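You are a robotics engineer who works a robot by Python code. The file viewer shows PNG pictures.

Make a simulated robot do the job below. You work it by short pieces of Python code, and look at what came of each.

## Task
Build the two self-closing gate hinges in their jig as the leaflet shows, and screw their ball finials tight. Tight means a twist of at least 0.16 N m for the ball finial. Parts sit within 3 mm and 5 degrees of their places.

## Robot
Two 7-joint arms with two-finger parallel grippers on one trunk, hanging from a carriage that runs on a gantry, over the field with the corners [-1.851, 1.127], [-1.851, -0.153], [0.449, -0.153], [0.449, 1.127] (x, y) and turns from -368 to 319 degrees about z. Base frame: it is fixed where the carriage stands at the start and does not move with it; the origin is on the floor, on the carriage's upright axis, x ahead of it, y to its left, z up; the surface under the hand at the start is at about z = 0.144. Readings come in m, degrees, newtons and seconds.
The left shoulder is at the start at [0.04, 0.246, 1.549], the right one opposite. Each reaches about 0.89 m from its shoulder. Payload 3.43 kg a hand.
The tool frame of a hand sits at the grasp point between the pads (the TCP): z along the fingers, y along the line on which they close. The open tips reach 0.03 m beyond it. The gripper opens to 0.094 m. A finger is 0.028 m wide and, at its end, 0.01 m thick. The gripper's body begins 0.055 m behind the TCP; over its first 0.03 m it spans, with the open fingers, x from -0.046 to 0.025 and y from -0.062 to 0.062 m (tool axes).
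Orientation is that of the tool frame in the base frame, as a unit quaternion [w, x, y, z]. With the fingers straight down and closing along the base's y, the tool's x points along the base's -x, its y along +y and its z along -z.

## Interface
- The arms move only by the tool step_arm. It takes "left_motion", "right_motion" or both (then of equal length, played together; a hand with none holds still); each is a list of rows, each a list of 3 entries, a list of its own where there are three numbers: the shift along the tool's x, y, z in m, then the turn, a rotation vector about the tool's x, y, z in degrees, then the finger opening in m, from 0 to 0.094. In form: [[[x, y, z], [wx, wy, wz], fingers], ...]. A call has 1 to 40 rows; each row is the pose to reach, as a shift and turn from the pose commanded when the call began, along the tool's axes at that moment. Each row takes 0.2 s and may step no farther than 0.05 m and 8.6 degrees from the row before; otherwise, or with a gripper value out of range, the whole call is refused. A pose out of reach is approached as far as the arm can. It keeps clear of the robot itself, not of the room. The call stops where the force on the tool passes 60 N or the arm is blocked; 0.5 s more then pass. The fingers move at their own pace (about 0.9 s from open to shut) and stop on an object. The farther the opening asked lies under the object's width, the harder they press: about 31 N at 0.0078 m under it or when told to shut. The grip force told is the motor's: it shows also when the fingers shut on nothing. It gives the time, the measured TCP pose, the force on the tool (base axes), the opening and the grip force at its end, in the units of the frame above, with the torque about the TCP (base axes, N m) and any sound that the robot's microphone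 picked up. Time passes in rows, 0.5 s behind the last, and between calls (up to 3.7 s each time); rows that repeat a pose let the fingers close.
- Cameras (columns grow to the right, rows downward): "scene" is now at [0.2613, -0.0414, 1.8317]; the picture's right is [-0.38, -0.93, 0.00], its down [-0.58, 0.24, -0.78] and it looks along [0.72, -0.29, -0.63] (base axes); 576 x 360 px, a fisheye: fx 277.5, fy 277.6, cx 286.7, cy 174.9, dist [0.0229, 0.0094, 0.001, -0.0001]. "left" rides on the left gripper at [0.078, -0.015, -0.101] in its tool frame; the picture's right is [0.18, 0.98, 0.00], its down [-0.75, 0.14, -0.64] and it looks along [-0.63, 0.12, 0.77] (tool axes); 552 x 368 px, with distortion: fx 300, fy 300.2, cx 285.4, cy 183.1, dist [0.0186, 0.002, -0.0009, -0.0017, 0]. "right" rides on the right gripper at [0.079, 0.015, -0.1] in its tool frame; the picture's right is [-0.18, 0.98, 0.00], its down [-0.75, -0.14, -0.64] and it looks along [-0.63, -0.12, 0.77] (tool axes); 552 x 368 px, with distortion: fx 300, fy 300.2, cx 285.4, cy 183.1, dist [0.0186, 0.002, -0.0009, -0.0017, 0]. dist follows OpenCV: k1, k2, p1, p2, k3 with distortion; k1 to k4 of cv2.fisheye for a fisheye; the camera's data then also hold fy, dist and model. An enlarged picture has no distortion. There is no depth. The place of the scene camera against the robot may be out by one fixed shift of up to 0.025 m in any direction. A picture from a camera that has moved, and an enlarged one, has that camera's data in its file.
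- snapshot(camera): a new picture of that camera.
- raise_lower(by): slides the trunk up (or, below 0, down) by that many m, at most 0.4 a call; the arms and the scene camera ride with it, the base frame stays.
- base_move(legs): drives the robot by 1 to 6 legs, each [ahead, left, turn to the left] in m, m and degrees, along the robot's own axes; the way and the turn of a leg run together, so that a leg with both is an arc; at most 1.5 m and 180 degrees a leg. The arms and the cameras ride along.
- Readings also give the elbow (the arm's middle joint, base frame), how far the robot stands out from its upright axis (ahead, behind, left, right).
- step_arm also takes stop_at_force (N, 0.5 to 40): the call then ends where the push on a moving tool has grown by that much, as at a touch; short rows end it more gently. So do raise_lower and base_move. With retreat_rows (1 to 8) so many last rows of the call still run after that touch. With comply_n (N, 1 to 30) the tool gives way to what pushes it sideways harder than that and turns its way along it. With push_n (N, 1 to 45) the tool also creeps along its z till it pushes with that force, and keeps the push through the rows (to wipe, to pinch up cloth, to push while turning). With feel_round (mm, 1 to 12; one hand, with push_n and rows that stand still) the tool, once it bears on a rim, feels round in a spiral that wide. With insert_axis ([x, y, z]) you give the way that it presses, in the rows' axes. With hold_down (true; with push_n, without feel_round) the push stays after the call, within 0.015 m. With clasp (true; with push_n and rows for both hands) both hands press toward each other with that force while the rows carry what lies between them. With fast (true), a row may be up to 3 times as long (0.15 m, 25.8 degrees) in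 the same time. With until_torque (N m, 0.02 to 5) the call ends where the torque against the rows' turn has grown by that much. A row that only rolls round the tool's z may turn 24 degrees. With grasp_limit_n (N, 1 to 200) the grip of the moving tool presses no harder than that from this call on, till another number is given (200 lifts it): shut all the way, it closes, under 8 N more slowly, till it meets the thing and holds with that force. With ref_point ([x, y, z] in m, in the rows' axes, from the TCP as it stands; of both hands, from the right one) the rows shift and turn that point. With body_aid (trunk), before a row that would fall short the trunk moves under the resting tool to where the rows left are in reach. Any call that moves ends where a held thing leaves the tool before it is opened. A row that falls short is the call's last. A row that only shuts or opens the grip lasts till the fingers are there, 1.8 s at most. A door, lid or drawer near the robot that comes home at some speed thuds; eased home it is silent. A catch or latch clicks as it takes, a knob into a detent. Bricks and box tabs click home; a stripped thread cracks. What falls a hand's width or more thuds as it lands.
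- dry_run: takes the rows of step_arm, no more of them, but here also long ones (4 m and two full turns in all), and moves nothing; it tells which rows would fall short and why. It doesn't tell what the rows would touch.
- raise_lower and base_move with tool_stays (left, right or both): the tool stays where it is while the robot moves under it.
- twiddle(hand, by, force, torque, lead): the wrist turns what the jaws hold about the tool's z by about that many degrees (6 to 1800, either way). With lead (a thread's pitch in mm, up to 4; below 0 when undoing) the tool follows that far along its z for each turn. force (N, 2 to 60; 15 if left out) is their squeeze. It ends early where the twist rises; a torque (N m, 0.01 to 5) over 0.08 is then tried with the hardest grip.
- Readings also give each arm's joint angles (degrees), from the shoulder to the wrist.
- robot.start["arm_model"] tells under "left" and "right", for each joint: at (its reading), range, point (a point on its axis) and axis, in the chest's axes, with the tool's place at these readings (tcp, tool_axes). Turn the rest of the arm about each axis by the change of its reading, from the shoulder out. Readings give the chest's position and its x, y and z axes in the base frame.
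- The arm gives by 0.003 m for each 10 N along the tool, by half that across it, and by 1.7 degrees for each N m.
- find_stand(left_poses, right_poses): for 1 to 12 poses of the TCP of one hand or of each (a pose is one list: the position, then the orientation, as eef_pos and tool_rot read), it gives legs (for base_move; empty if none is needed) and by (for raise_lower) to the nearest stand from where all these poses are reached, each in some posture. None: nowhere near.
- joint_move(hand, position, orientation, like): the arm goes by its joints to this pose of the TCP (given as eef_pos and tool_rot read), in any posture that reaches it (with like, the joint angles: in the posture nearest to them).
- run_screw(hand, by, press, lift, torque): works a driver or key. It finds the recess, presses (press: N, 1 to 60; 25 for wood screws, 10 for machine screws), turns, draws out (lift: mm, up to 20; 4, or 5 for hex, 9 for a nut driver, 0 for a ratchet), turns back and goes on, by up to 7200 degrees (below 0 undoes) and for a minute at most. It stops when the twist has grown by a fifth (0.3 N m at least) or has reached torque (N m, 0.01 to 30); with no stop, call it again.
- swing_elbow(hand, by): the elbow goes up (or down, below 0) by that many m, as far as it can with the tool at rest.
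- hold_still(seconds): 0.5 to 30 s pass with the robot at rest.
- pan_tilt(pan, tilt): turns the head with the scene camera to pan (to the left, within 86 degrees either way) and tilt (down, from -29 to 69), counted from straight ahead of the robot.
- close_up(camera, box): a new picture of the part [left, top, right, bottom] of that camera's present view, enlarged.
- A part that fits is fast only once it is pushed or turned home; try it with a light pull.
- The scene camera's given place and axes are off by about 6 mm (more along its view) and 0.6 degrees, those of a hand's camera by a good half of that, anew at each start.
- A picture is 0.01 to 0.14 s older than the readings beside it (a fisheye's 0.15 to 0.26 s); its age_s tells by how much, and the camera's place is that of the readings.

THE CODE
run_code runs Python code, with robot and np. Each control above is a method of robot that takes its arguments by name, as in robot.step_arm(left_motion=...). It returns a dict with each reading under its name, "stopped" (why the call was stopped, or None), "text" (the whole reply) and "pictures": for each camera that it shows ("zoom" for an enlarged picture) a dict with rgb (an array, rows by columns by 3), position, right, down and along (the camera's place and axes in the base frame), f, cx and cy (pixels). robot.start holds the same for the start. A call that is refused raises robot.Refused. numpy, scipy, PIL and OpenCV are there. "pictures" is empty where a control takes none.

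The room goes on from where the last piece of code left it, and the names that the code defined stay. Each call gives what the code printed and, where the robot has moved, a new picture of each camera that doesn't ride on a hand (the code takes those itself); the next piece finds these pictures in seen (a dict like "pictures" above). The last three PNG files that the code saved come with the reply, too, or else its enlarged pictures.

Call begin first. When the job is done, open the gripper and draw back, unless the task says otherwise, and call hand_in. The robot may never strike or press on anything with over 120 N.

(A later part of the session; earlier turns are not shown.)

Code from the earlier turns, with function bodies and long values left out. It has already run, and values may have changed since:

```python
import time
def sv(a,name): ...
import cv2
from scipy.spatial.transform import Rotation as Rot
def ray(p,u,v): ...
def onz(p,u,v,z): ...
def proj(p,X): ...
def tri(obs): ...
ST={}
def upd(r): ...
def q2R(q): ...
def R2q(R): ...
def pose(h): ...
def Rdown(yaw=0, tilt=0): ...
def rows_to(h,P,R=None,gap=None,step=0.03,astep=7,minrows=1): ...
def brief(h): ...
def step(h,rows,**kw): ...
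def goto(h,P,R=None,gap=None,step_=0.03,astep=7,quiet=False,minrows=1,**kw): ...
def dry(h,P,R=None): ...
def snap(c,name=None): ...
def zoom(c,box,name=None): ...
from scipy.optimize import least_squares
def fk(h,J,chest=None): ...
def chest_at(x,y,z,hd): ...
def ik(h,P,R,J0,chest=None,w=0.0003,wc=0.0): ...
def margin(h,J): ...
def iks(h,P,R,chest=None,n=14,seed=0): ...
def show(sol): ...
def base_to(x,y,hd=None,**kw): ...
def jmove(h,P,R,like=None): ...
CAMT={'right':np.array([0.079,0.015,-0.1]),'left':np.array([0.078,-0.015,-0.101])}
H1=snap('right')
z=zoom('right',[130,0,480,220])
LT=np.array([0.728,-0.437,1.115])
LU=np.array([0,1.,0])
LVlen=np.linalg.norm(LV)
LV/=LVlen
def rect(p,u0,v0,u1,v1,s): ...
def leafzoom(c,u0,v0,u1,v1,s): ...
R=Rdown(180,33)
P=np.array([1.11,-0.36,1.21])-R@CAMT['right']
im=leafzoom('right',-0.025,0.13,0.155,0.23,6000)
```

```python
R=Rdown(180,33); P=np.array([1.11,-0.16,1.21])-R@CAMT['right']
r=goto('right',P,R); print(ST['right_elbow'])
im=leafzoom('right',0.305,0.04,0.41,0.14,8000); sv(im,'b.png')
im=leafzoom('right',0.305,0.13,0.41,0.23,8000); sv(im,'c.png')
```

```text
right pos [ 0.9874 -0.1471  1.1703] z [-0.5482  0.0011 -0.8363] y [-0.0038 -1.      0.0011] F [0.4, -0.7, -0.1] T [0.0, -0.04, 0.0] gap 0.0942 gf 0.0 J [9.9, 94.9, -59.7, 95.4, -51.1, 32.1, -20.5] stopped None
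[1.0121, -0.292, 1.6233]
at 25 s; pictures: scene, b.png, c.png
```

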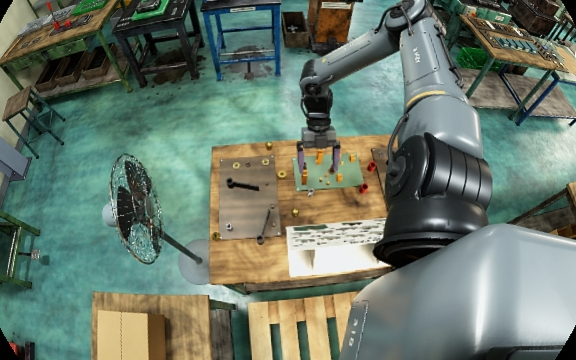

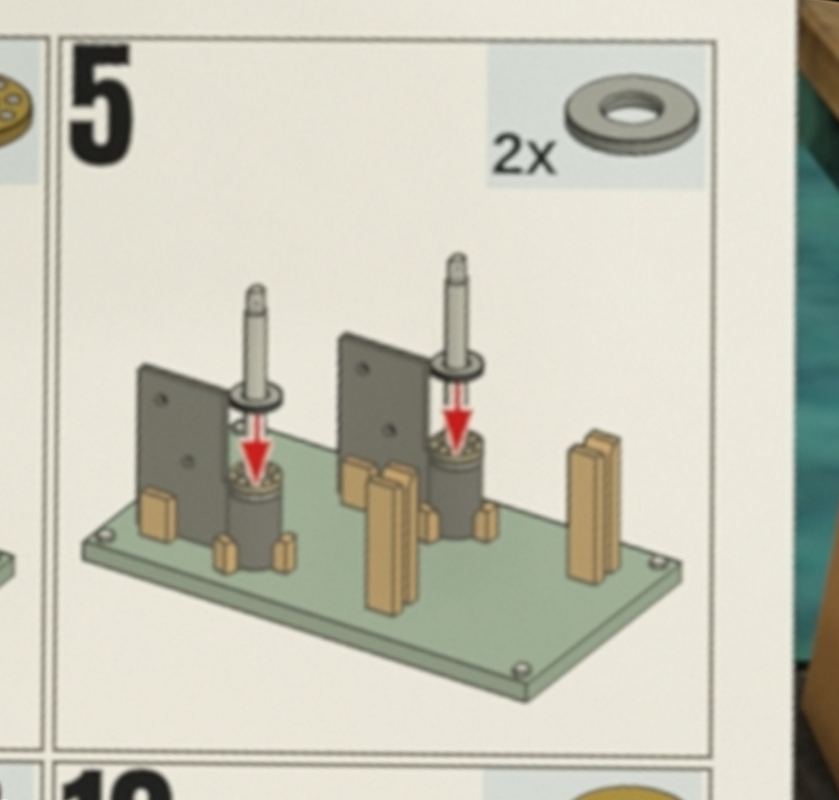

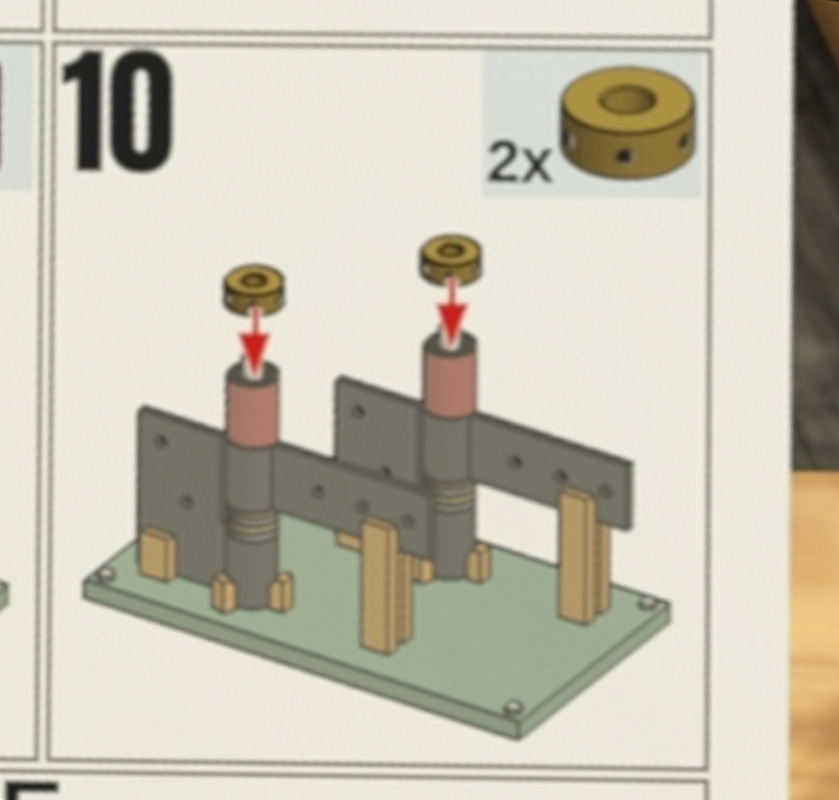

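```python
R=Rdown(180,14); P=np.array([1.11,-0.28,1.2])-R@CAMT['right']
r=goto('right',P,R); print(ST['right_elbow'])
im=leafzoom('right',-0.025,0.215,0.08,0.325,8000); sv(im,'a.png')
im=leafzoom('right',0.06,0.215,0.24,0.325,6000); sv(im,'b.png')
im=leafzoom('right',0.225,0.215,0.41,0.325,6000); sv(im,'c.png')
```

```text
right pos [ 1.0115 -0.263   1.1211] z [-0.2363 -0.0025 -0.9717] y [ 0.0042 -1.      0.0015] F [0.7, -0.6, -0.2] T [0.01, 0.0, -0.02] gap 0.0942 gf 0.1 J [2.5, 102.2, -79.6, 101.4, -17.2, 14.0, -19.0] stopped None
[1.0022, -0.3062, 1.6582]
at 27 s; pictures: scene, a.png, b.png, c.png
```

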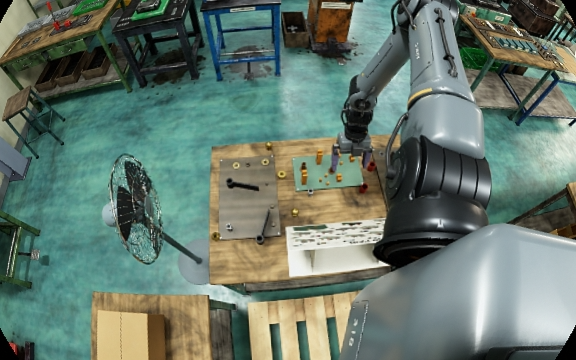

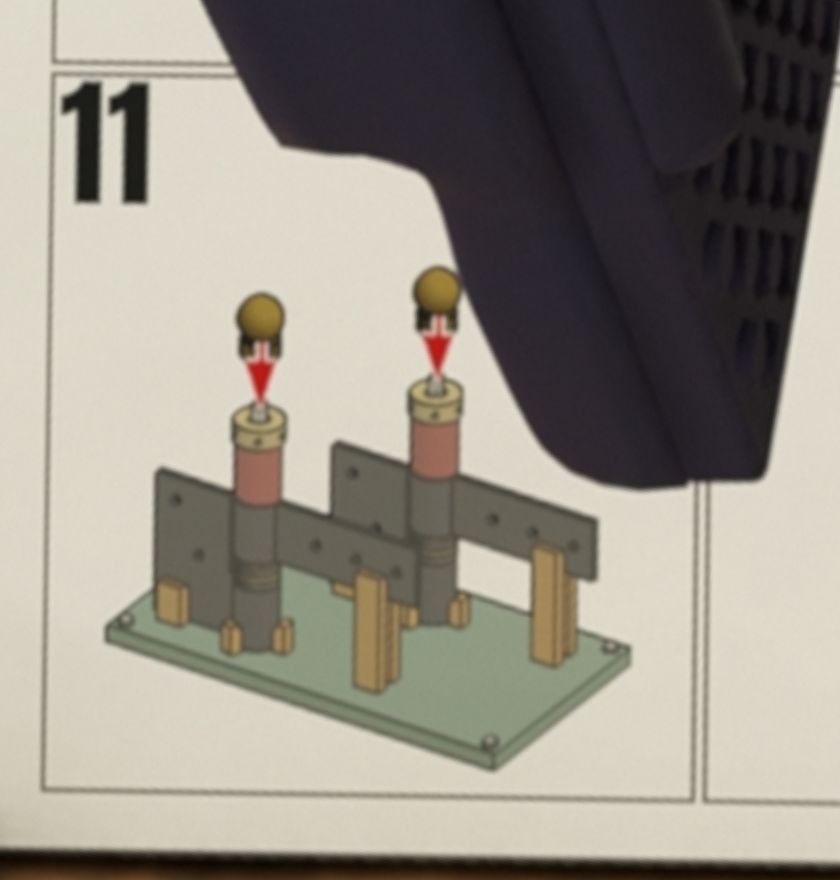

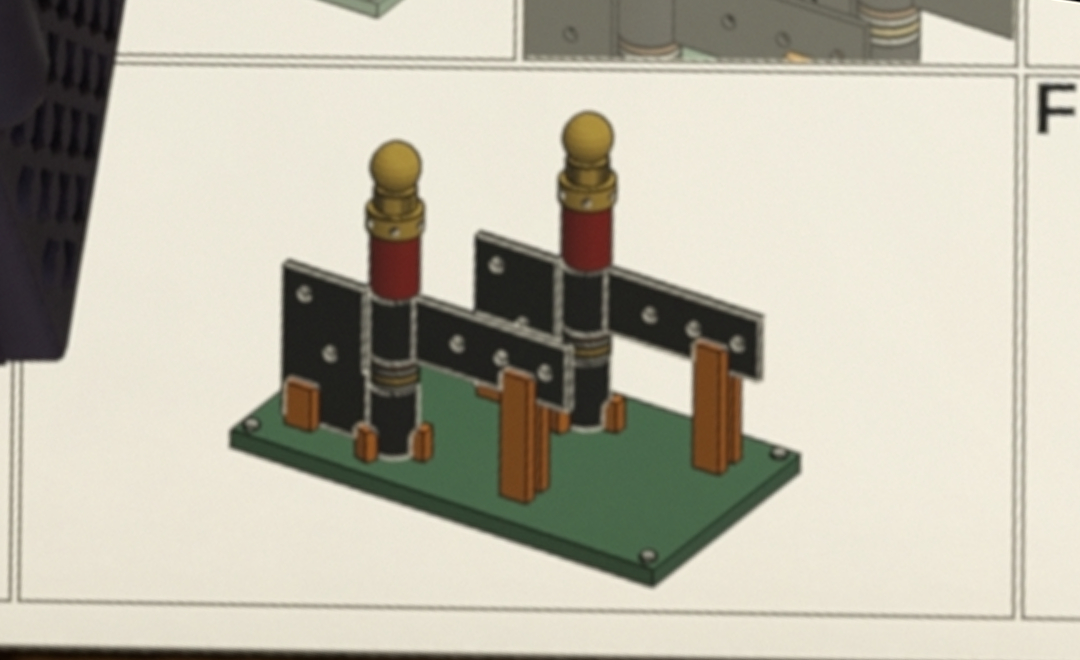

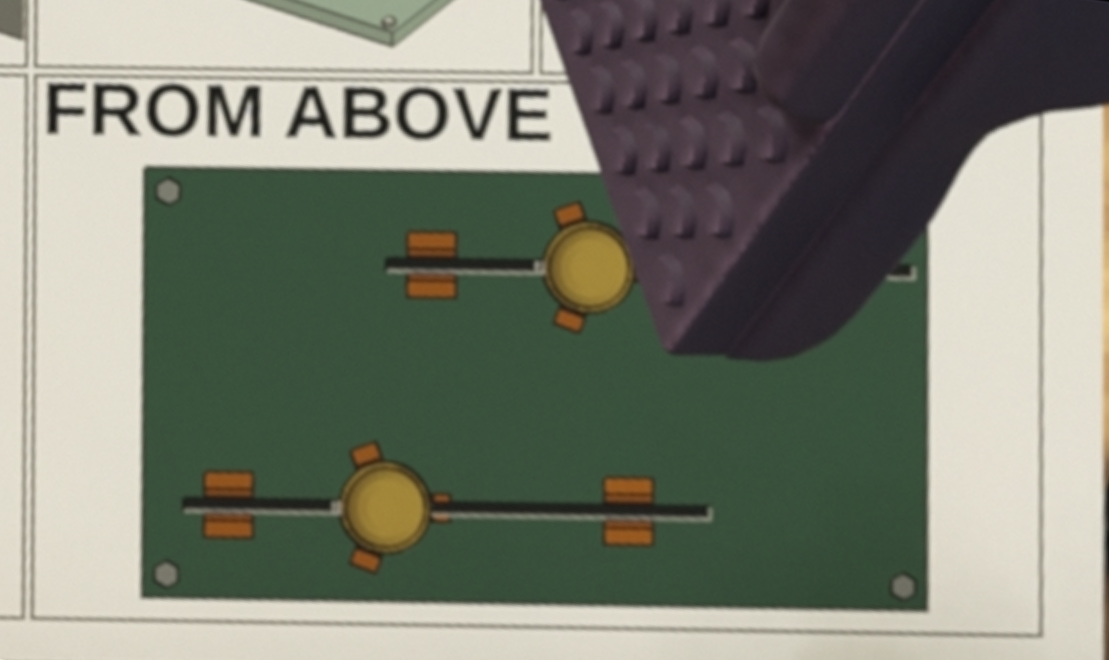

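```python
def hires(c,box=(0,0,552,220),k=3):
    # stitch enlarged pictures into one pinhole picture
    x0,y0,x1,y1=box; w=552/k; hh=368/k
    nx=int(np.ceil((x1-x0)/(w*0.92))); ny=int(np.ceil((y1-y0)/(hh*0.92)))
    F=300.*k; W=int((x1-x0)*k); H=int((y1-y0)*k); cx=(285.4-x0)*k; cy=(183.1-y0)*k
    out=np.zeros((H,W,3),np.uint8)
    xs=np.linspace(x0,x1-w,nx) if nx>1 else [max(0,min(552-w,(x0+x1-w)/2))]
    ys=np.linspace(y0,y1-hh,ny) if ny>1 else [max(0,min(368-hh,(y0+y1-hh)/2))]
    for yy in ys:
        for xx in xs:
            z=zoom(c,[xx,yy,xx+w,yy+hh]); s=F/z['f']
            M=np.array([[s,0,cx-s*z['cx']],[0,s,cy-s*z['cy']]])
            im=cv2.warpAffine(np.asarray(z['rgb']),M,(W,H),flags=cv2.INTER_CUBIC,borderMode=cv2.BORDER_REPLICATE)
            m=cv2.warpAffine(np.ones(z['rgb'].shape[:2],np.uint8),M,(W,H),flags=cv2.INTER_NEAREST)>0
            out[m]=im[m]
    p,R=pose(c)
    return dict(rgb=out,position=z['position'],right=z['right'],down=z['down'],along=z['along'],f=F,cx=cx,cy=cy,tp=p,tR=R,hand=c)
def camgoto(h,C,yaw,tilt,**kw):
    R=Rdown(yaw,tilt); return goto(h,np.array(C)-R@CAMT[h],R,**kw)
camgoto('right',[1.2,-0.24,1.2],180,0); print(ST['right_elbow'])
t=time.time()
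V1=hires('right',(60,0,500,210),2.6); sv(V1['rgb'],'a.png'); print(time.time()-t)
```

```text
right pos [ 1.1202 -0.2261  1.1003] z [ 0.004  0.004 -1.   ] y [ 0.    -1.    -0.004] F [0.2, 0.3, -0.1] T [0.02, 0.02, 0.01] gap 0.0942 gf 0.1 J [5.0, 95.5, -72.3, 87.4, -22.6, 7.9, -21.5] stopped None
[1.0077, -0.2993, 1.6204]
3.6502435207366943
at 28 s; pictures: scene, a.png
```

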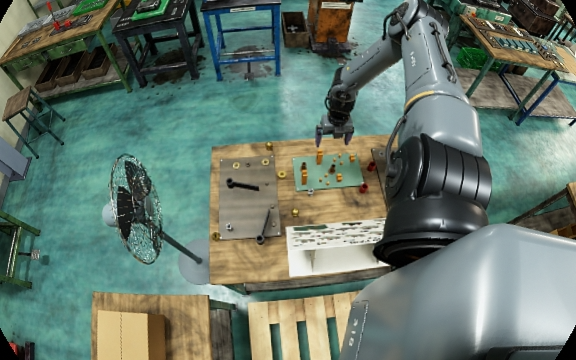

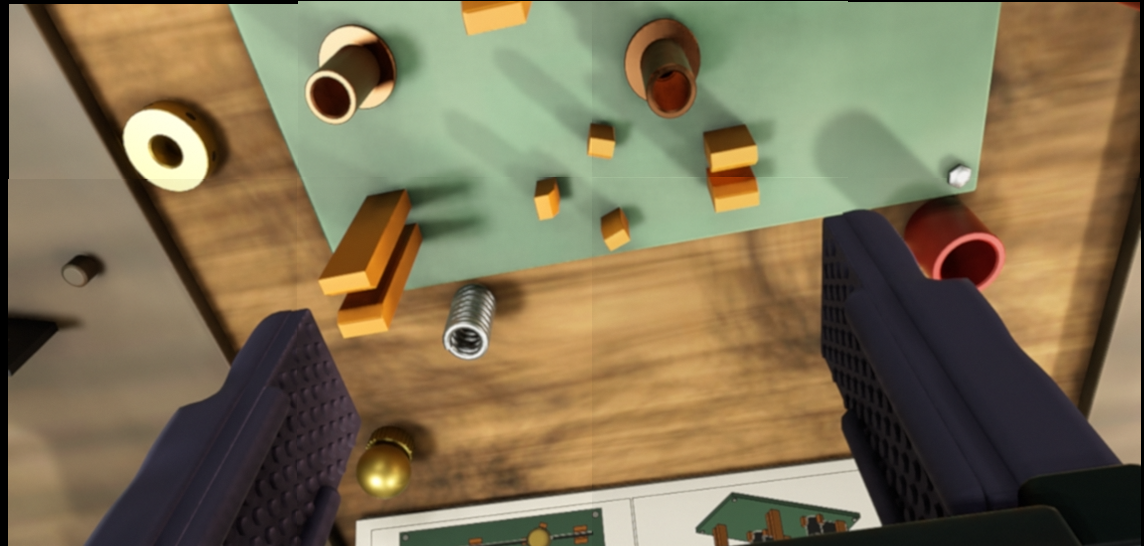

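```python
def lookat(h,T,yaw,tilt,dist,off=22,**kw):
    R=Rdown(yaw,tilt); a=np.radians(off)
    d=R@np.array([-np.sin(a),-0.03 if h=='right' else 0.03,np.cos(a)])
    P=np.array(T)-d*dist-R@CAMT[h]
    return goto(h,P,R,**kw)
VIEWS=[V1]
for i,(yaw,tilt,dist) in enumerate([(180,-12,0.38),(120,0,0.36),(70,0,0.36),(20,0,0.36)]):
    lookat('right',[1.09,-0.22,0.87],yaw,tilt,dist); print(ST['right_elbow'],ST['chest position'])
    V=hires('right',(60,0,500,210),2.6); VIEWS.append(V)
    if i!=1: sv(V['rgb'],f'v{i}.png')
```

```text
right pos [ 1.1001 -0.2154  1.1311] z [ 0.2068 -0.002  -0.9784] y [-0.0002 -1.      0.002 ] F [-0.2, -0.3, 0.3] T [0.02, -0.02, 0.03] gap 0.0942 gf 0.0 J [4.5, 102.2, -74.3, 103.2, -16.6, -11.7, -16.8] stopped None
[1.003, -0.3037, 1.6611] [0.4396, -0.1457, 1.6179]
right pos [ 1.122  -0.2668  1.103 ] z [-0.0027 -0.0007 -1.    ] y [-0.8674 -0.4976  0.0027] F [-0.4, 0.3, 0.6] T [-0.03, -0.02, 0.0] gap 0.0942 gf 0.0 J [7.0, 97.3, -80.7, 86.6, -16.6, 10.7, 38.2] stopped None
[1.0055, -0.3076, 1.6302] [0.4396, -0.1457, 1.6179]
right pos [ 1.0738 -0.2747  1.1045] z [ 0.0033  0.0023 -1.    ] y [-0.9385  0.3454 -0.0023] F [0.2, 0.7, -0.4] T [-0.01, -0.02, 0.01] gap 0.0942 gf 0.1 J [9.2, 100.0, -86.9, 96.3, -12.1, 3.7, 89.8] stopped None
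[1.0028, -0.313, 1.6441] [0.4396, -0.1457, 1.6179]
right pos [ 1.0387 -0.2416  1.1029] z [-0.0039 -0.0007 -1.    ] y [-0.3445  0.9388  0.0007] F [-0.5, -0.1, -0.1] T [-0.02, -0.02, 0.02] gap 0.0942 gf 0.1 J [13.8, 99.7, -87.4, 102.9, -16.5, -2.8, 141.2] stopped None
[1.0028, -0.3145, 1.6429] [0.4396, -0.1457, 1.6179]
at 35 s; pictures: scene, v0.png, v2.png, v3.png
```

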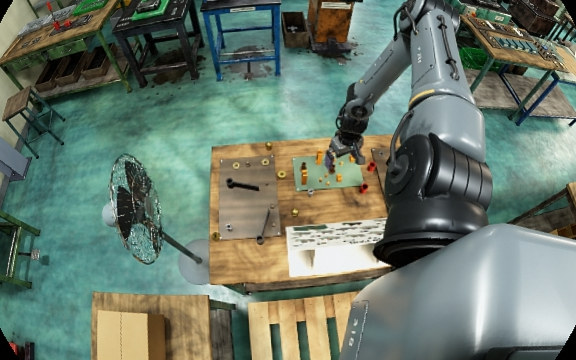

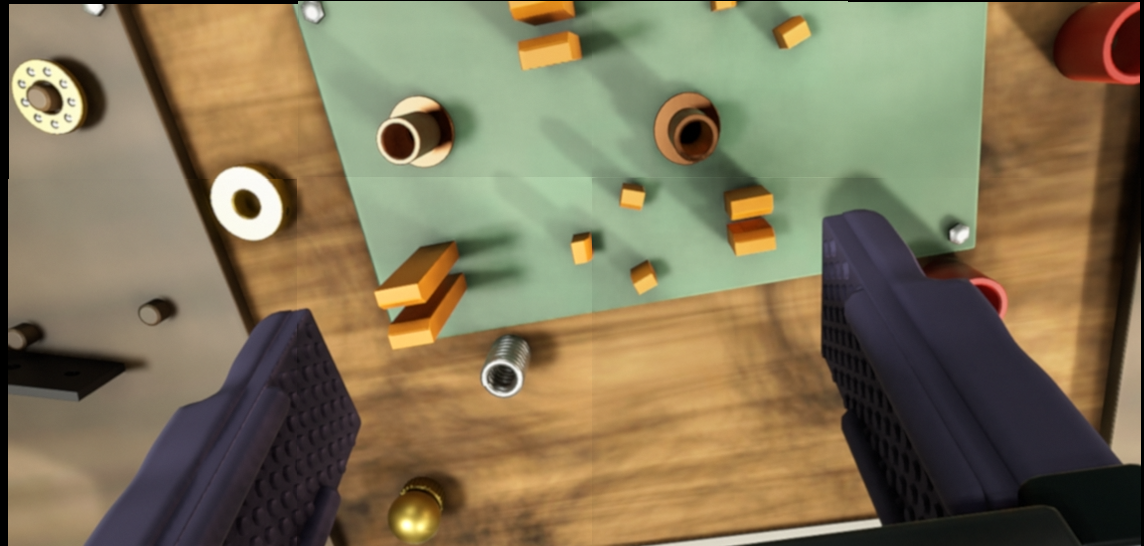

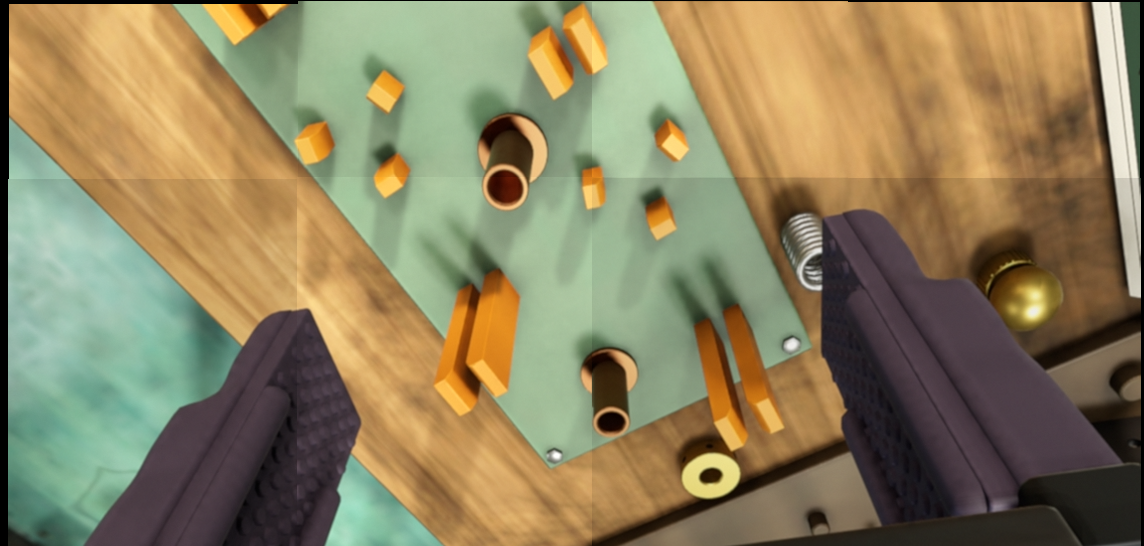

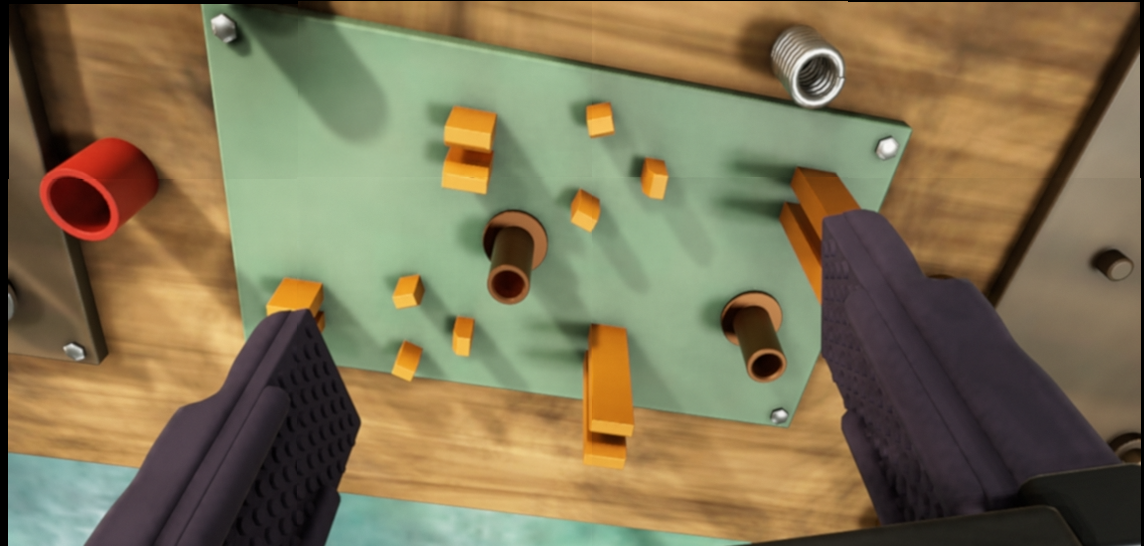

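```python
CAL={'right':np.zeros(6),'left':np.zeros(6)}
def cc(p,cal=None):
    if p.get('caled'): return p
    if cal is None: cal=CAL[p['hand']]
    A=np.stack([p['right'],p['down'],p['along']],1)
    A2=A@Rot.from_rotvec(cal[3:6]).as_matrix()
    q=dict(p); q['position']=np.array(p['position'])+A@cal[:3]; q['right'],q['down'],q['along']=A2.T; q['caled']=True
    if len(cal)>6: q['f']=p['f']*(1+cal[6])
    return q
OBS={'A':[(0,671,91),(1,694,131),(3,506,187),(4,509,284)],'B':[(0,331,96),(1,399,143),(3,611,421),(4,766,365)],
'S':[(0,465,339),(1,503,378),(4,816,79)],'NR':[(0,960,175),(1,960,233),(4,223,28)],'FL':[(1,314,11),(3,554,456),(4,780,417)],'NL':[(3,792,345),(4,887,148)],'C':[(0,166,151),(1,246,204),(3,711,476)]}
def res(cal):
    vs=[cc(v,cal) for v in VIEWS]; out=[]
    for k,o in OBS.items():
        X,_=tri([(vs[i],u,v) for i,u,v in o])
        for i,u,v in o: out+=list(proj(vs[i],X)-[u,v])
    return np.r_[out,cal[:3]/0.004,cal[3:6]/0.007]
print(np.std(res(np.zeros(6))))
s=least_squares(res,np.zeros(6),x_scale=0.003); print(s.x,np.std(s.fun),np.round(s.fun,1))
print(np.sqrt(np.diag(np.linalg.inv(s.jac.T@s.jac))))
vs=[cc(v,s.x) for v in VIEWS]
for k,o in OBS.items(): print(k,tri([(vs[i],u,v) for i,u,v in o]))
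for v in VIEWS:
    A=np.stack([v['right'],v['down'],v['along']],1)
    print(v['tR'].T@(v['position']-v['tp']),Rot.from_matrix(v['tR'].T@A).as_rotvec(degrees=True))
CAL['right']=s.x
```

```text
4.2605953517495285
[ 0.0014  0.0061 -0.0048 -0.0122  0.0069 -0.0028] 1.2929095092472063 [-1.  -3.6  1.6  4.4 -1.7  1.9  0.2 -1.   0.   1.4  0.9 -2.3  0.3  1.6
 -0.1 -1.6  0.5  1.1 -0.5 -1.2  0.1 -0.5  0.4  0.2  0.1 -0.2  0.5 -0.1
 -0.3 -0.9  0.5  2.  -1.5 -1.8 -0.4  1.  -0.5 -1.3 -0.7  0.3  0.7 -0.5
  0.3  0.   0.3  1.5 -1.2 -1.7  1.  -0.4]
[0.0009 0.0017 0.0028 0.0037 0.0035 0.0048]
A (array([ 1.1179, -0.2582,  0.9053]), [0.0013, 0.0018, 0.001, 0.0004])
B (array([ 1.1367, -0.1384,  0.9074]), [0.0004, 0.001, 0.0008, 0.0007])
S (array([ 1.0226, -0.1534,  0.8903]), [0.0005, 0.0006, 0.0001])
NR (array([ 1.0497, -0.3806,  0.8648]), [0.0001, 0.0001, 0.0002])
FL (array([ 1.1908, -0.1057,  0.8665]), [0.0003, 0.0012, 0.0012])
NL (array([ 1.0477, -0.1063,  0.8656]), [0.0005, 0.0005])
C (array([ 1.1201, -0.0451,  0.8635]), [0.0003, 0.0004, 0.0002])
[ 0.0801  0.0148 -0.099 ] [-29.1236 -35.0313  96.0284]
[ 0.0805  0.0144 -0.0993] [-28.9044 -34.8883  95.9341]
[ 0.0784  0.0126 -0.0996] [-29.0044 -34.9844  95.9212]
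[ 0.0776  0.0137 -0.0993] [-28.9448 -34.6776  96.0566]
[ 0.0784  0.0146 -0.1003] [-29.0082 -34.9821  96.0892]
at 35 s; pictures: none, as the robot has not moved
```

```python
A0=Rot.from_rotvec([-29.0,-34.92,96.0],degrees=True).as_matrix()
def variant(v,wp,wr):
    A=np.stack([v['right'],v['down'],v['along']],1)
    pos2=v['tp']+v['tR']@np.array([0.079,0.0145,-0.0995]); A2=v['tR']@A0
    q=dict(v); q['position']=np.array(v['position'])*(1-wp)+wp*pos2
    A3=A@Rot.from_rotvec(wr*Rot.from_matrix(A.T@A2).as_rotvec()).as_matrix()
    q['right'],q['down'],q['along']=A3.T
    return q
VO=list(VIEWS)
for wp,wr in [(0,0),(0.5,0.5),(1,1),(0,1),(1,0)]:
    VIEWS=[variant(v,wp,wr) for v in VO]
    s=least_squares(res,np.zeros(6),x_scale=0.003); print(wp,wr,s.x,np.std(s.fun))
VIEWS=VO
for i in range(4):
    r=upd(robot.hold_still(seconds=0.5)); p=snap('right'); print(r['right_eef_pos'],r['right_tool_rot'],r['right_joint angles'],p['position'],p['along'],r['chest position'])
```

```text
0 0 [ 0.0014  0.0061 -0.0048 -0.0122  0.0069 -0.0028] 1.2929095092472063
0.5 0.5 [ 0.0021  0.0051 -0.003  -0.0092  0.0036  0.0009] 1.1294758168741197
1 1 [ 0.0028  0.0043 -0.0014 -0.0061  0.0003  0.0047] 1.0471983517481385
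0 1 [ 0.0012  0.0068 -0.0022 -0.0026  0.0052  0.0016] 1.0424725727763573
1 0 [ 0.003   0.0035 -0.0044 -0.016   0.0018  0.0004] 1.4206139568193505
[1.0389, -0.2415, 1.1029] [-0.002, -0.177, 0.984, 0.0] [13.8, 99.7, -87.4, 102.9, -16.4, -2.8, 141.0] [ 0.9602 -0.2557  1.2035] [ 0.6302  0.1067 -0.7691] [0.4396, -0.1457, 1.6179]
[1.0389, -0.2416, 1.1029] [-0.002, -0.177, 0.984, 0.0] [13.8, 99.7, -87.4, 102.9, -16.4, -2.8, 141.0] [ 0.9602 -0.2558  1.2035] [ 0.6301  0.107  -0.7691] [0.4396, -0.1457, 1.6179]
[1.0389, -0.2416, 1.1029] [-0.002, -0.177, 0.984, 0.0] [13.8, 99.7, -87.4, 102.9, -16.4, -2.8, 141.0] [ 0.9602 -0.2558  1.2035] [ 0.6301  0.107  -0.769 ] [0.4396, -0.1457, 1.6179]
[1.0389, -0.2416, 1.1029] [-0.002, -0.177, 0.984, 0.0] [13.8, 99.7, -87.4, 102.9, -16.4, -2.8, 141.0] [ 0.9602 -0.2557  1.2035] [ 0.6301  0.107  -0.769 ] [0.4396, -0.1457, 1.6179]
at 37 s; pictures: scene
```

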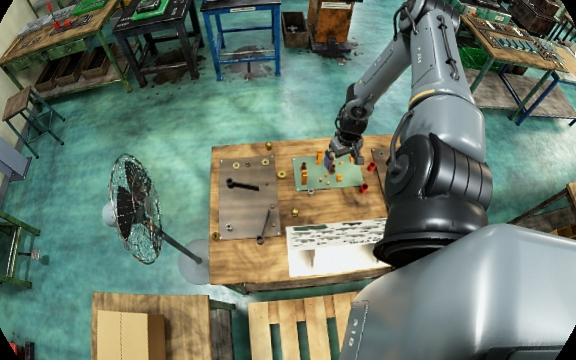

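```python
_hires=hires
def hires(c,box=(60,0,500,210),k=2.6):
    return variant(_hires(c,box,k),0.5,0.5) if c=='right' else _hires(c,box,k)
VIEWS=[variant(v,0.5,0.5) for v in VO]
s=least_squares(res,np.zeros(6),x_scale=0.003); CAL['right']=s.x
RV=[]
for i,(yaw,tilt,dist) in enumerate([(90,-5,0.42),(140,0,0.42),(200,-5,0.42)]):
    lookat('right',[1.04,-0.58,0.87],yaw,tilt,dist); print(ST['right_elbow'],ST['chest position'])
    V=hires('right'); RV.append(V); sv(V['rgb'],f'v{i}.png')
```

```text
right pos [ 1.0432 -0.6338  1.1665] z [-0.0013 -0.089  -0.996 ] y [-1.     -0.0013  0.0015] F [0.2, 0.1, 0.3] T [-0.02, 0.04, 0.01] gap 0.0942 gf 0.1 J [-29.3, 79.7, -125.4, 57.4, 59.0, 5.6, 93.7] stopped None
[0.9739, -0.3623, 1.5504] [0.4399, -0.1457, 1.6205]
right pos [ 1.101  -0.6277  1.1591] z [ 0.0019 -0.0007 -1.    ] y [-0.646  -0.7633 -0.0007] F [0.3, -0.2, 0.2] T [0.02, -0.01, 0.0] gap 0.0942 gf 0.1 J [-54.2, 63.6, -95.5, 15.9, 66.4, 20.8, 64.2] stopped None
[0.9043, -0.4298, 1.516] [0.44, -0.1459, 1.62]
right pos [ 1.0887 -0.5597  1.1666] z [ 0.0841  0.0292 -0.996 ] y [ 0.3447 -0.9387  0.0016] F [0.6, 0.4, -0.9] T [0.01, 0.02, -0.01] gap 0.0942 gf 0.0 J [-21.4, 87.2, -121.1, 64.4, 56.2, 8.0, -20.3] stopped None
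[0.99, -0.3364, 1.5846] [0.4399, -0.1458, 1.6202]
at 45 s; pictures: scene, v0.png, v1.png, v2.png
```

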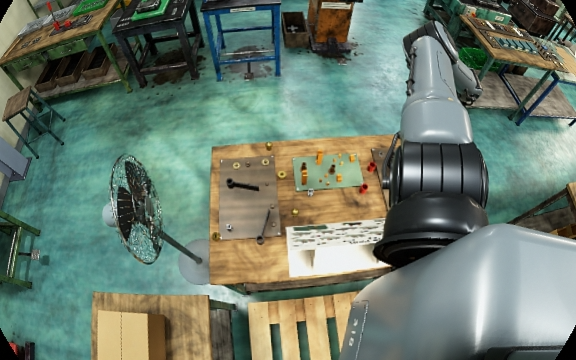

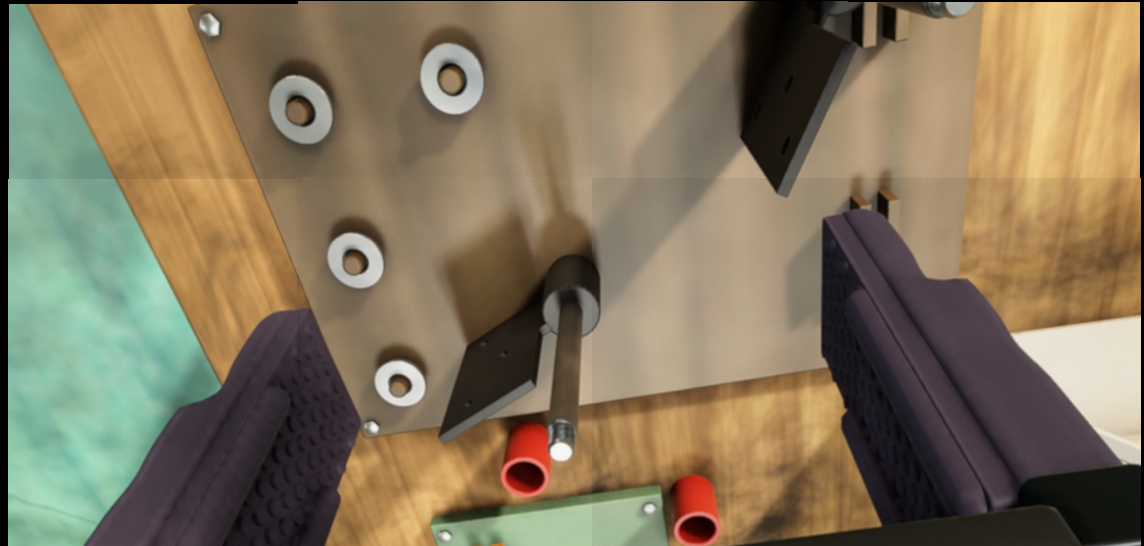

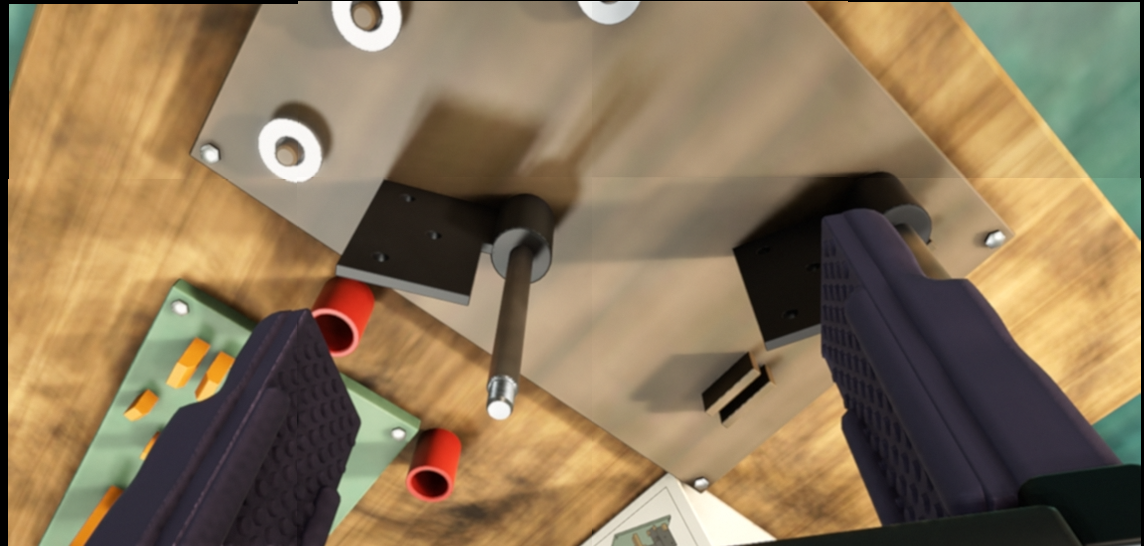

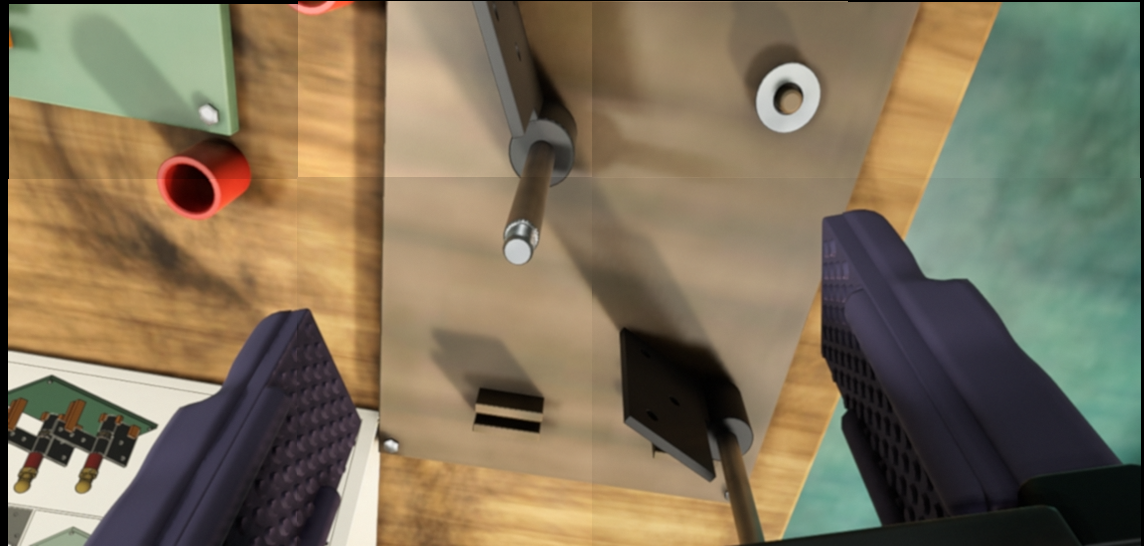

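```python
def T(*o): 
    X,e=tri([(cc(p),u,v) for p,u,v in o]); return X,e
print('W2',T((RV[0],452,78),(RV[2],788,97)))
print('W4',T((RV[0],400,382),(RV[1],290,150)))
print('W3',T((RV[0],356,260),(RV[1],367,14)))
print('tip1',T((RV[0],561,451),(RV[1],499,409),(RV[2],517,250)))
print('kn1',T((RV[0],572,310),(RV[1],521,256),(RV[2],541,156)))
print('leaf1 outer top',T((RV[0],441,437),(RV[1],338,271)))
print('leaf1 inner top',T((RV[0],533,384),(RV[1],469,300),(RV[2],517,135)))
print('leaf2 outer top',T((RV[0],783,194),(RV[1],767,345),(RV[2],628,419)))
print('leaf2 outer bot',T((RV[0],742,137),(RV[1],734,248),(RV[2],622,329)))
print('red2',T((RV[0],696,527),(RV[1],431,483),(RV[2],189,187)))
print('red1',T((RV[0],526,475),(RV[1],336,334),(VIEWS[4],81,204)))
print('bolt',T((RV[0],372,427),(RV[1],210,153)), T((RV[0],649,508),(RV[1],398,434),(RV[2],208,113)))
LVs=[]
r=goto('right',[1.08,-0.25,1.17],Rdown(180,0))
for i,(Tt,yaw,tilt,dist) in enumerate([([1.1,0.04,0.87],180,-8,0.42),([0.98,0.1,0.87],200,-8,0.42),([1.04,0.08,0.87],270,-5,0.42)]):
    lookat('right',Tt,yaw,tilt,dist); print(ST['right_elbow'],ST['chest position'])
    V=hires('right'); LVs.append(V); sv(V['rgb'],f'v{i}.png')
```

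```text
W2 (array([ 1.1054, -0.6535,  0.8699]), [0.0002, 0.0002])
W4 (array([ 1.1807, -0.5028,  0.8724]), [0.0005, 0.0005])
W3 (array([ 1.18  , -0.5782,  0.8735]), [0.0006, 0.0006])
tip1 (array([ 1.0689, -0.5421,  1.033 ]), [0.0006, 0.0002, 0.0004])
kn1 (array([ 1.068 , -0.5424,  0.9041]), [0.001, 0.0006, 0.001])
leaf1 outer top (array([ 1.1365, -0.5143,  0.9633]), [0.0011, 0.0011])
leaf1 inner top (array([ 1.0866, -0.5339,  0.9595]), [0.0006, 0.0005, 0.0005])
leaf2 outer top (array([ 0.9702, -0.6004,  0.9601]), [0.0002, 0.0001, 0.0002])
leaf2 outer bot (array([ 0.9709, -0.6006,  0.86  ]), [0.0007, 0.0006, 0.0011])
red2 (array([ 1.0192, -0.3743,  0.8868]), [0.0013, 0.0009, 0.0008])
red1 (array([ 1.1174, -0.4366,  0.8902]), [0.0008, 0.0007, 0.0003])
bolt (array([ 1.2117, -0.4711,  0.8629]), [0.0, 0.0]) (array([ 1.0489, -0.3761,  0.8619]), [0.0006, 0.0003, 0.0003])
right pos [ 1.0807 -0.2497  1.1701] z [-0.002  0.    -1.   ] y [-0.004 -1.     0.   ] F [-0.5, 0.2, -0.5] T [0.01, -0.02, -0.03] gap 0.0942 gf 0.0 J [-5.0, 110.5, -72.0, 104.6, -12.0, 6.2, -14.8] stopped None
right pos [1.1355 0.0415 1.1687] z [ 0.1356 -0.0019 -0.9908] y [ 0.0019 -1.      0.0021] F [0.4, 0.9, 0.5] T [-0.02, -0.02, 0.0] gap 0.0942 gf 0.0 J [24.8, 67.3, -34.1, 75.3, -73.8, -25.0, -27.0] stopped None
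[1.001, -0.219, 1.4976] [0.4407, -0.1471, 1.6206]
right pos [1.0142 0.113  1.1655] z [ 0.1349  0.0502 -0.9896] y [ 0.3436 -0.9391 -0.0008] F [0.0, -0.2, -0.1] T [0.0, 0.01, 0.02] gap 0.0942 gf 0.1 J [32.9, 61.3, -45.6, 90.5, -77.1, -31.4, -25.0] stopped None
[0.992, -0.1789, 1.4771] [0.4398, -0.1464, 1.62]
right pos [1.0381 0.134  1.1645] z [-0.0015  0.089  -0.996 ] y [ 1.      0.0015 -0.0013] F [0.0, 0.0, -0.2] T [0.0, -0.01, 0.02] gap 0.0942 gf 0.0 J [41.0, 61.6, -53.0, 79.8, -72.7, -18.1, -103.1] stopped None
[0.9973, -0.1667, 1.4908] [0.4397, -0.1463, 1.62]
at 55 s; pictures: scene, v0.png, v1.png, v2.png
```

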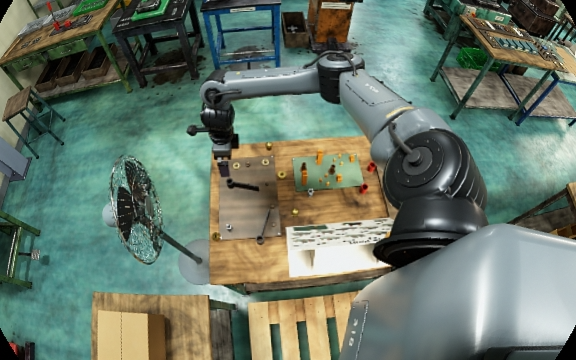

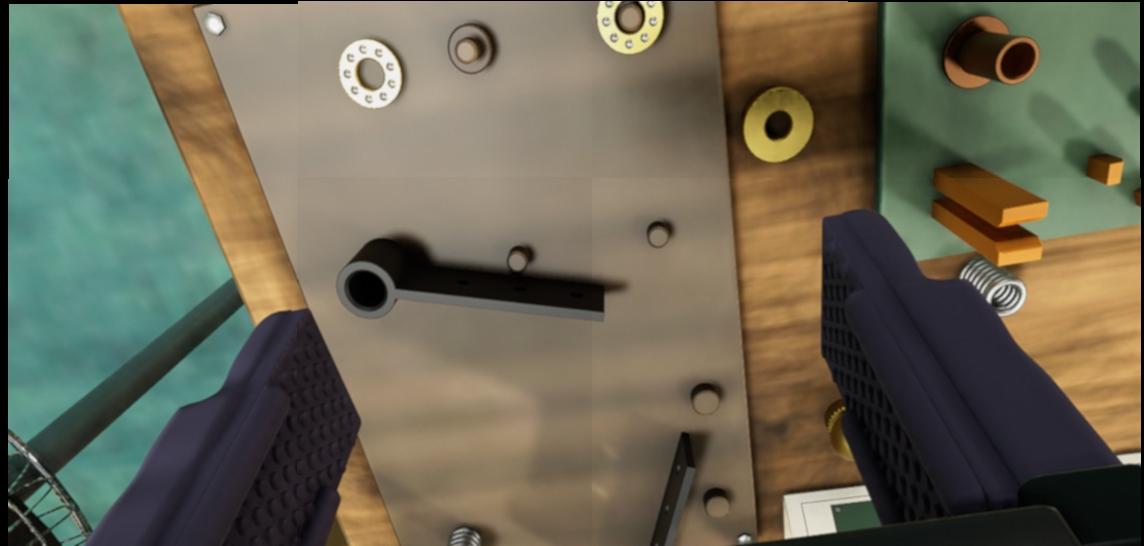

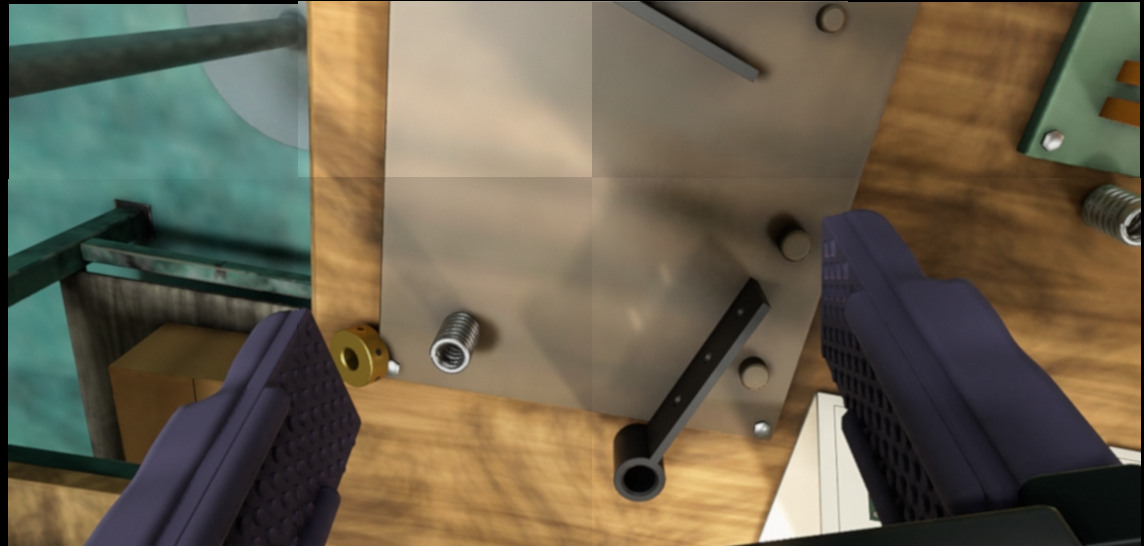

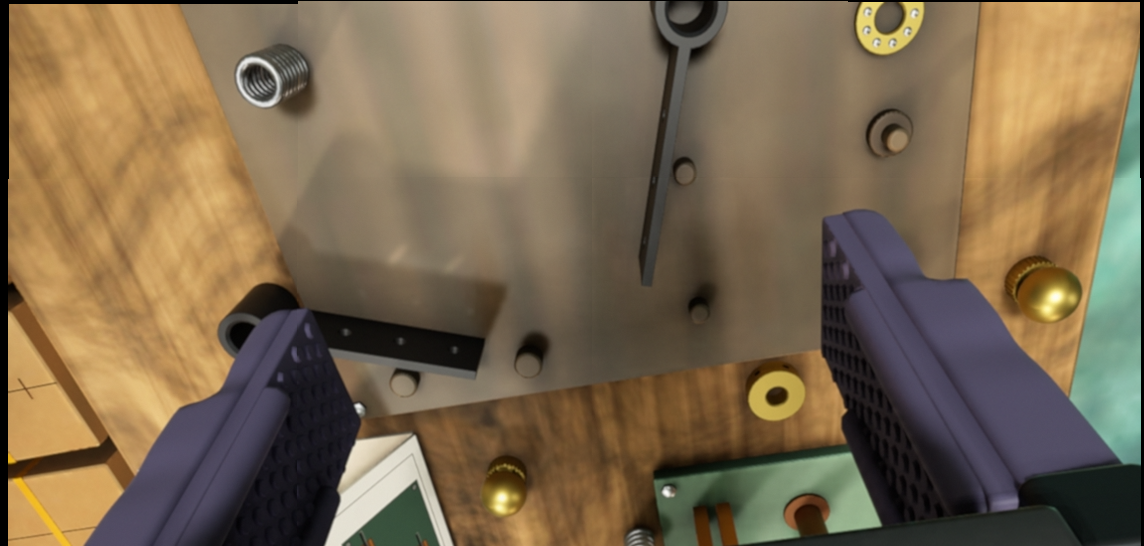

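```python
print('cage flat',T((LVs[0],371,73),(LVs[2],889,18)))
print('empty peg',T((LVs[0],468,49),(LVs[2],895,139)))
print('cage peg',onz(cc(LVs[0]),630,17,0.872))
print('strap1 kn',T((LVs[0],366,290),(LVs[2],691,10)))
print('strap1 end',T((LVs[0],604,316),(LVs[1],755,75),(LVs[2],647,284)))
print('strap2 kn',T((LVs[1],639,478),(LVs[2],243,330)))
print('strap2 end',T((LVs[0],692,467),(LVs[1],766,305),(LVs[2],476,375)))
print('spring2',T((LVs[1],451,354),(LVs[2],260,80)))
print('collar1',T((LVs[0],778,124),(LVs[2],776,395)))
print('collar2',onz(cc(LVs[1]),350,357,0.868))
print('ball2',onz(cc(LVs[2]),1048,291,0.872),'ball1',T((LVs[2],504,491),(VIEWS[3],1025,296),(VIEWS[1],415,514)))
from scipy import ndimage as ndi
def projv(p,X):
    Y=X-np.array(p['position']); a=Y@p['along']
    return p['f']*(Y@p['right'])/a+p['cx'],p['f']*(Y@p['down'])/a+p['cy']
def ortho(p,c,half=0.03,res=0.0002,B=None):
    p=cc(p); n=int(round(half/res)); g=np.arange(-n,n+1)*res
    if B is None: B=np.array([[0,-1,0],[-1,0,0.]])   # picture right = -y, down = -x
    X=np.array(c)[None,None,:]+g[None,:,None]*B[0]+g[:,None,None]*B[1]
    u,v=projv(p,X)
    return cv2.remap(np.asarray(p['rgb']),u.astype(np.float32),v.astype(np.float32),cv2.INTER_CUBIC)
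def fitc(p,c,radii,search=0.004,res=0.0001,B=None,arc=None,dr=0.0007,draw=None):
    if B is None: B=np.array([[0,-1,0],[-1,0,0.]])
    radii=list(np.atleast_1d(radii)); half=max(radii)+search+0.003
    im=ortho(p,c,half,res,B); n=im.shape[0]//2
    f=np.sqrt(im.astype(np.float32)+8); s=0.00022/res
    gx=np.stack([ndi.gaussian_filter(f[...,k],s,order=(0,1)) for k in range(3)],-1)
    gy=np.stack([ndi.gaussian_filter(f[...,k],s,order=(1,0)) for k in range(3)],-1)
    th=np.radians(np.arange(0,360,4) if arc is None else np.arange(arc[0],arc[1],3)); ct,st=np.cos(th),np.sin(th)
    def sc(x,y,r):
        x,y,r=np.broadcast_arrays(np.atleast_1d(x),np.atleast_1d(y),np.atleast_1d(r))
        u=(n+(x[:,None]+r[:,None]*ct)/res).astype(np.float32); v=(n+(y[:,None]+r[:,None]*st)/res).astype(np.float32)
        a=cv2.remap(gx,u,v,cv2.INTER_LINEAR)*ct[None,:,None]+cv2.remap(gy,u,v,cv2.INTER_LINEAR)*st[None,:,None]
        return np.sqrt(np.linalg.norm(a,axis=-1)).mean(1)
    g=np.arange(-search,search+1e-9,0.0002); X,Y=[a.ravel() for a in np.meshgrid(g,g)]
    tot=sum(np.max([sc(X,Y,r+d) for d in np.arange(-dr,dr+1e-9,0.0002)],0) for r in radii)
    i=tot.argmax(); x,y=X[i],Y[i]
    rr=[]
    for r in radii:
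        ds=np.arange(-dr,dr+1e-9,0.00005); rr.append(r+ds[sc(x,y,r+ds).argmax()])
    from scipy.optimize import minimize
    o=minimize(lambda q:-sum(sc(q[0]*1e-3,q[1]*1e-3,r*1e-3)[0] for r in q[2:]),np.r_[x,y,rr]*1e3,method='Nelder-Mead',options=dict(initial_simplex=np.r_[x,y,rr]*1e3+np.vstack([np.zeros(2+len(rr)),0.12*np.eye(2+len(rr))]),xatol=0.01,fatol=1e-4))
    q=o.x*1e-3; C=np.array(c)+q[0]*B[0]+q[1]*B[1]
    if draw is not None:
        d=im.copy()
        for r in q[2:]:
            for t_ in th[::2]: cv2.circle(d,(int(round(n+(q[0]+r*np.cos(t_))/res)),int(round(n+(q[1]+r*np.sin(t_))/res))),1,(0,255,255),-1)
        draw.append(d)
    return C,q[2:],-o.fun/len(rr)
def sheet(ims,name,cols=4,size=280):
    rows=(len(ims)+cols-1)//cols; out=np.zeros((rows*size,cols*size,3),np.uint8)
    for i,im in enumerate(ims): out[i//cols*size:(i//cols+1)*size,i%cols*size:(i%cols+1)*size]=cv2.resize(im,(size,size),interpolation=cv2.INTER_AREA)
    sv(out,name)
D=[]
for v in VIEWS:
    print(fitc(v,[1.1179,-0.2582,0.905],[0.0065,0.0085],draw=D),fitc(v,[1.1367,-0.1384,0.905],[0.0065,0.0085],draw=D))
print(fitc(RV[0],[1.18,-0.5782,0.872],[0.016],draw=D,dr=0.002),fitc(RV[1],[1.1807,-0.5028,0.872],[0.016],draw=D,dr=0.002))
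sheet(D,'a.png')
```

```text
cage flat (array([1.1783, 0.1422, 0.8656]), [0.0, 0.0])
empty peg (array([1.1802, 0.0919, 0.8761]), [0.0001, 0.0001])
cage peg [1.1795 0.0168 0.872 ]
strap1 kn (array([1.0872, 0.1653, 0.9047]), [0.0003, 0.0003])
strap1 end (array([1.0538, 0.0504, 0.9032]), [0.0009, 0.0011, 0.0008])
strap2 kn (array([0.8259, 0.0518, 0.8733]), [0.0003, 0.0003])
strap2 end (array([0.956 , 0.0158, 0.9037]), [0.0009, 0.0008, 0.0007])
spring2 (array([0.895 , 0.1709, 0.8891]), [0.0002, 0.0002])
collar1 (array([ 1.1208, -0.0488,  0.8615]), [0.0, 0.0])
collar2 [0.8732 0.231  0.868 ]
ball2 [ 1.2659 -0.0026  0.872 ] ball1 (array([ 0.9437, -0.0825,  0.8736]), [0.0006, 0.0014, 0.0013])
(array([ 1.1172, -0.2584,  0.905 ]), array([0.0071, 0.0092]), np.float64(0.6118810112458413)) (array([ 1.1374, -0.1383,  0.905 ]), array([0.0069, 0.0087]), np.float64(1.0098440653593406))
(array([ 1.1171, -0.2585,  0.905 ]), array([0.0067, 0.0089]), np.float64(0.7190822730628778)) (array([ 1.1372, -0.138 ,  0.905 ]), array([0.0068, 0.0087]), np.float64(0.9765098500465752))
(array([ 1.1164, -0.2582,  0.905 ]), array([0.0069, 0.0087]), np.float64(1.0173267285921217)) (array([ 1.1367, -0.138 ,  0.905 ]), array([0.0066, 0.0088]), np.float64(0.8549168669515492))
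(array([ 1.1164, -0.2597,  0.905 ]), array([0.0069, 0.0087]), np.float64(0.883956799581734)) (array([ 1.1359, -0.1412,  0.905 ]), array([0.0076, 0.0076]), np.float64(0.7697709647826698))
(array([ 1.1163, -0.2588,  0.905 ]), array([0.0064, 0.009 ]), np.float64(0.7203978532862056)) (array([ 1.1368, -0.1386,  0.905 ]), array([0.0063, 0.0092]), np.float64(0.7083857480358386))
(array([ 1.1811, -0.578 ,  0.872 ]), array([0.0151]), np.float64(0.7757392355578775)) (array([ 1.1807, -0.5018,  0.872 ]), array([0.015]), np.float64(0.7294637170339443))
at 55 s; pictures: a.png
```

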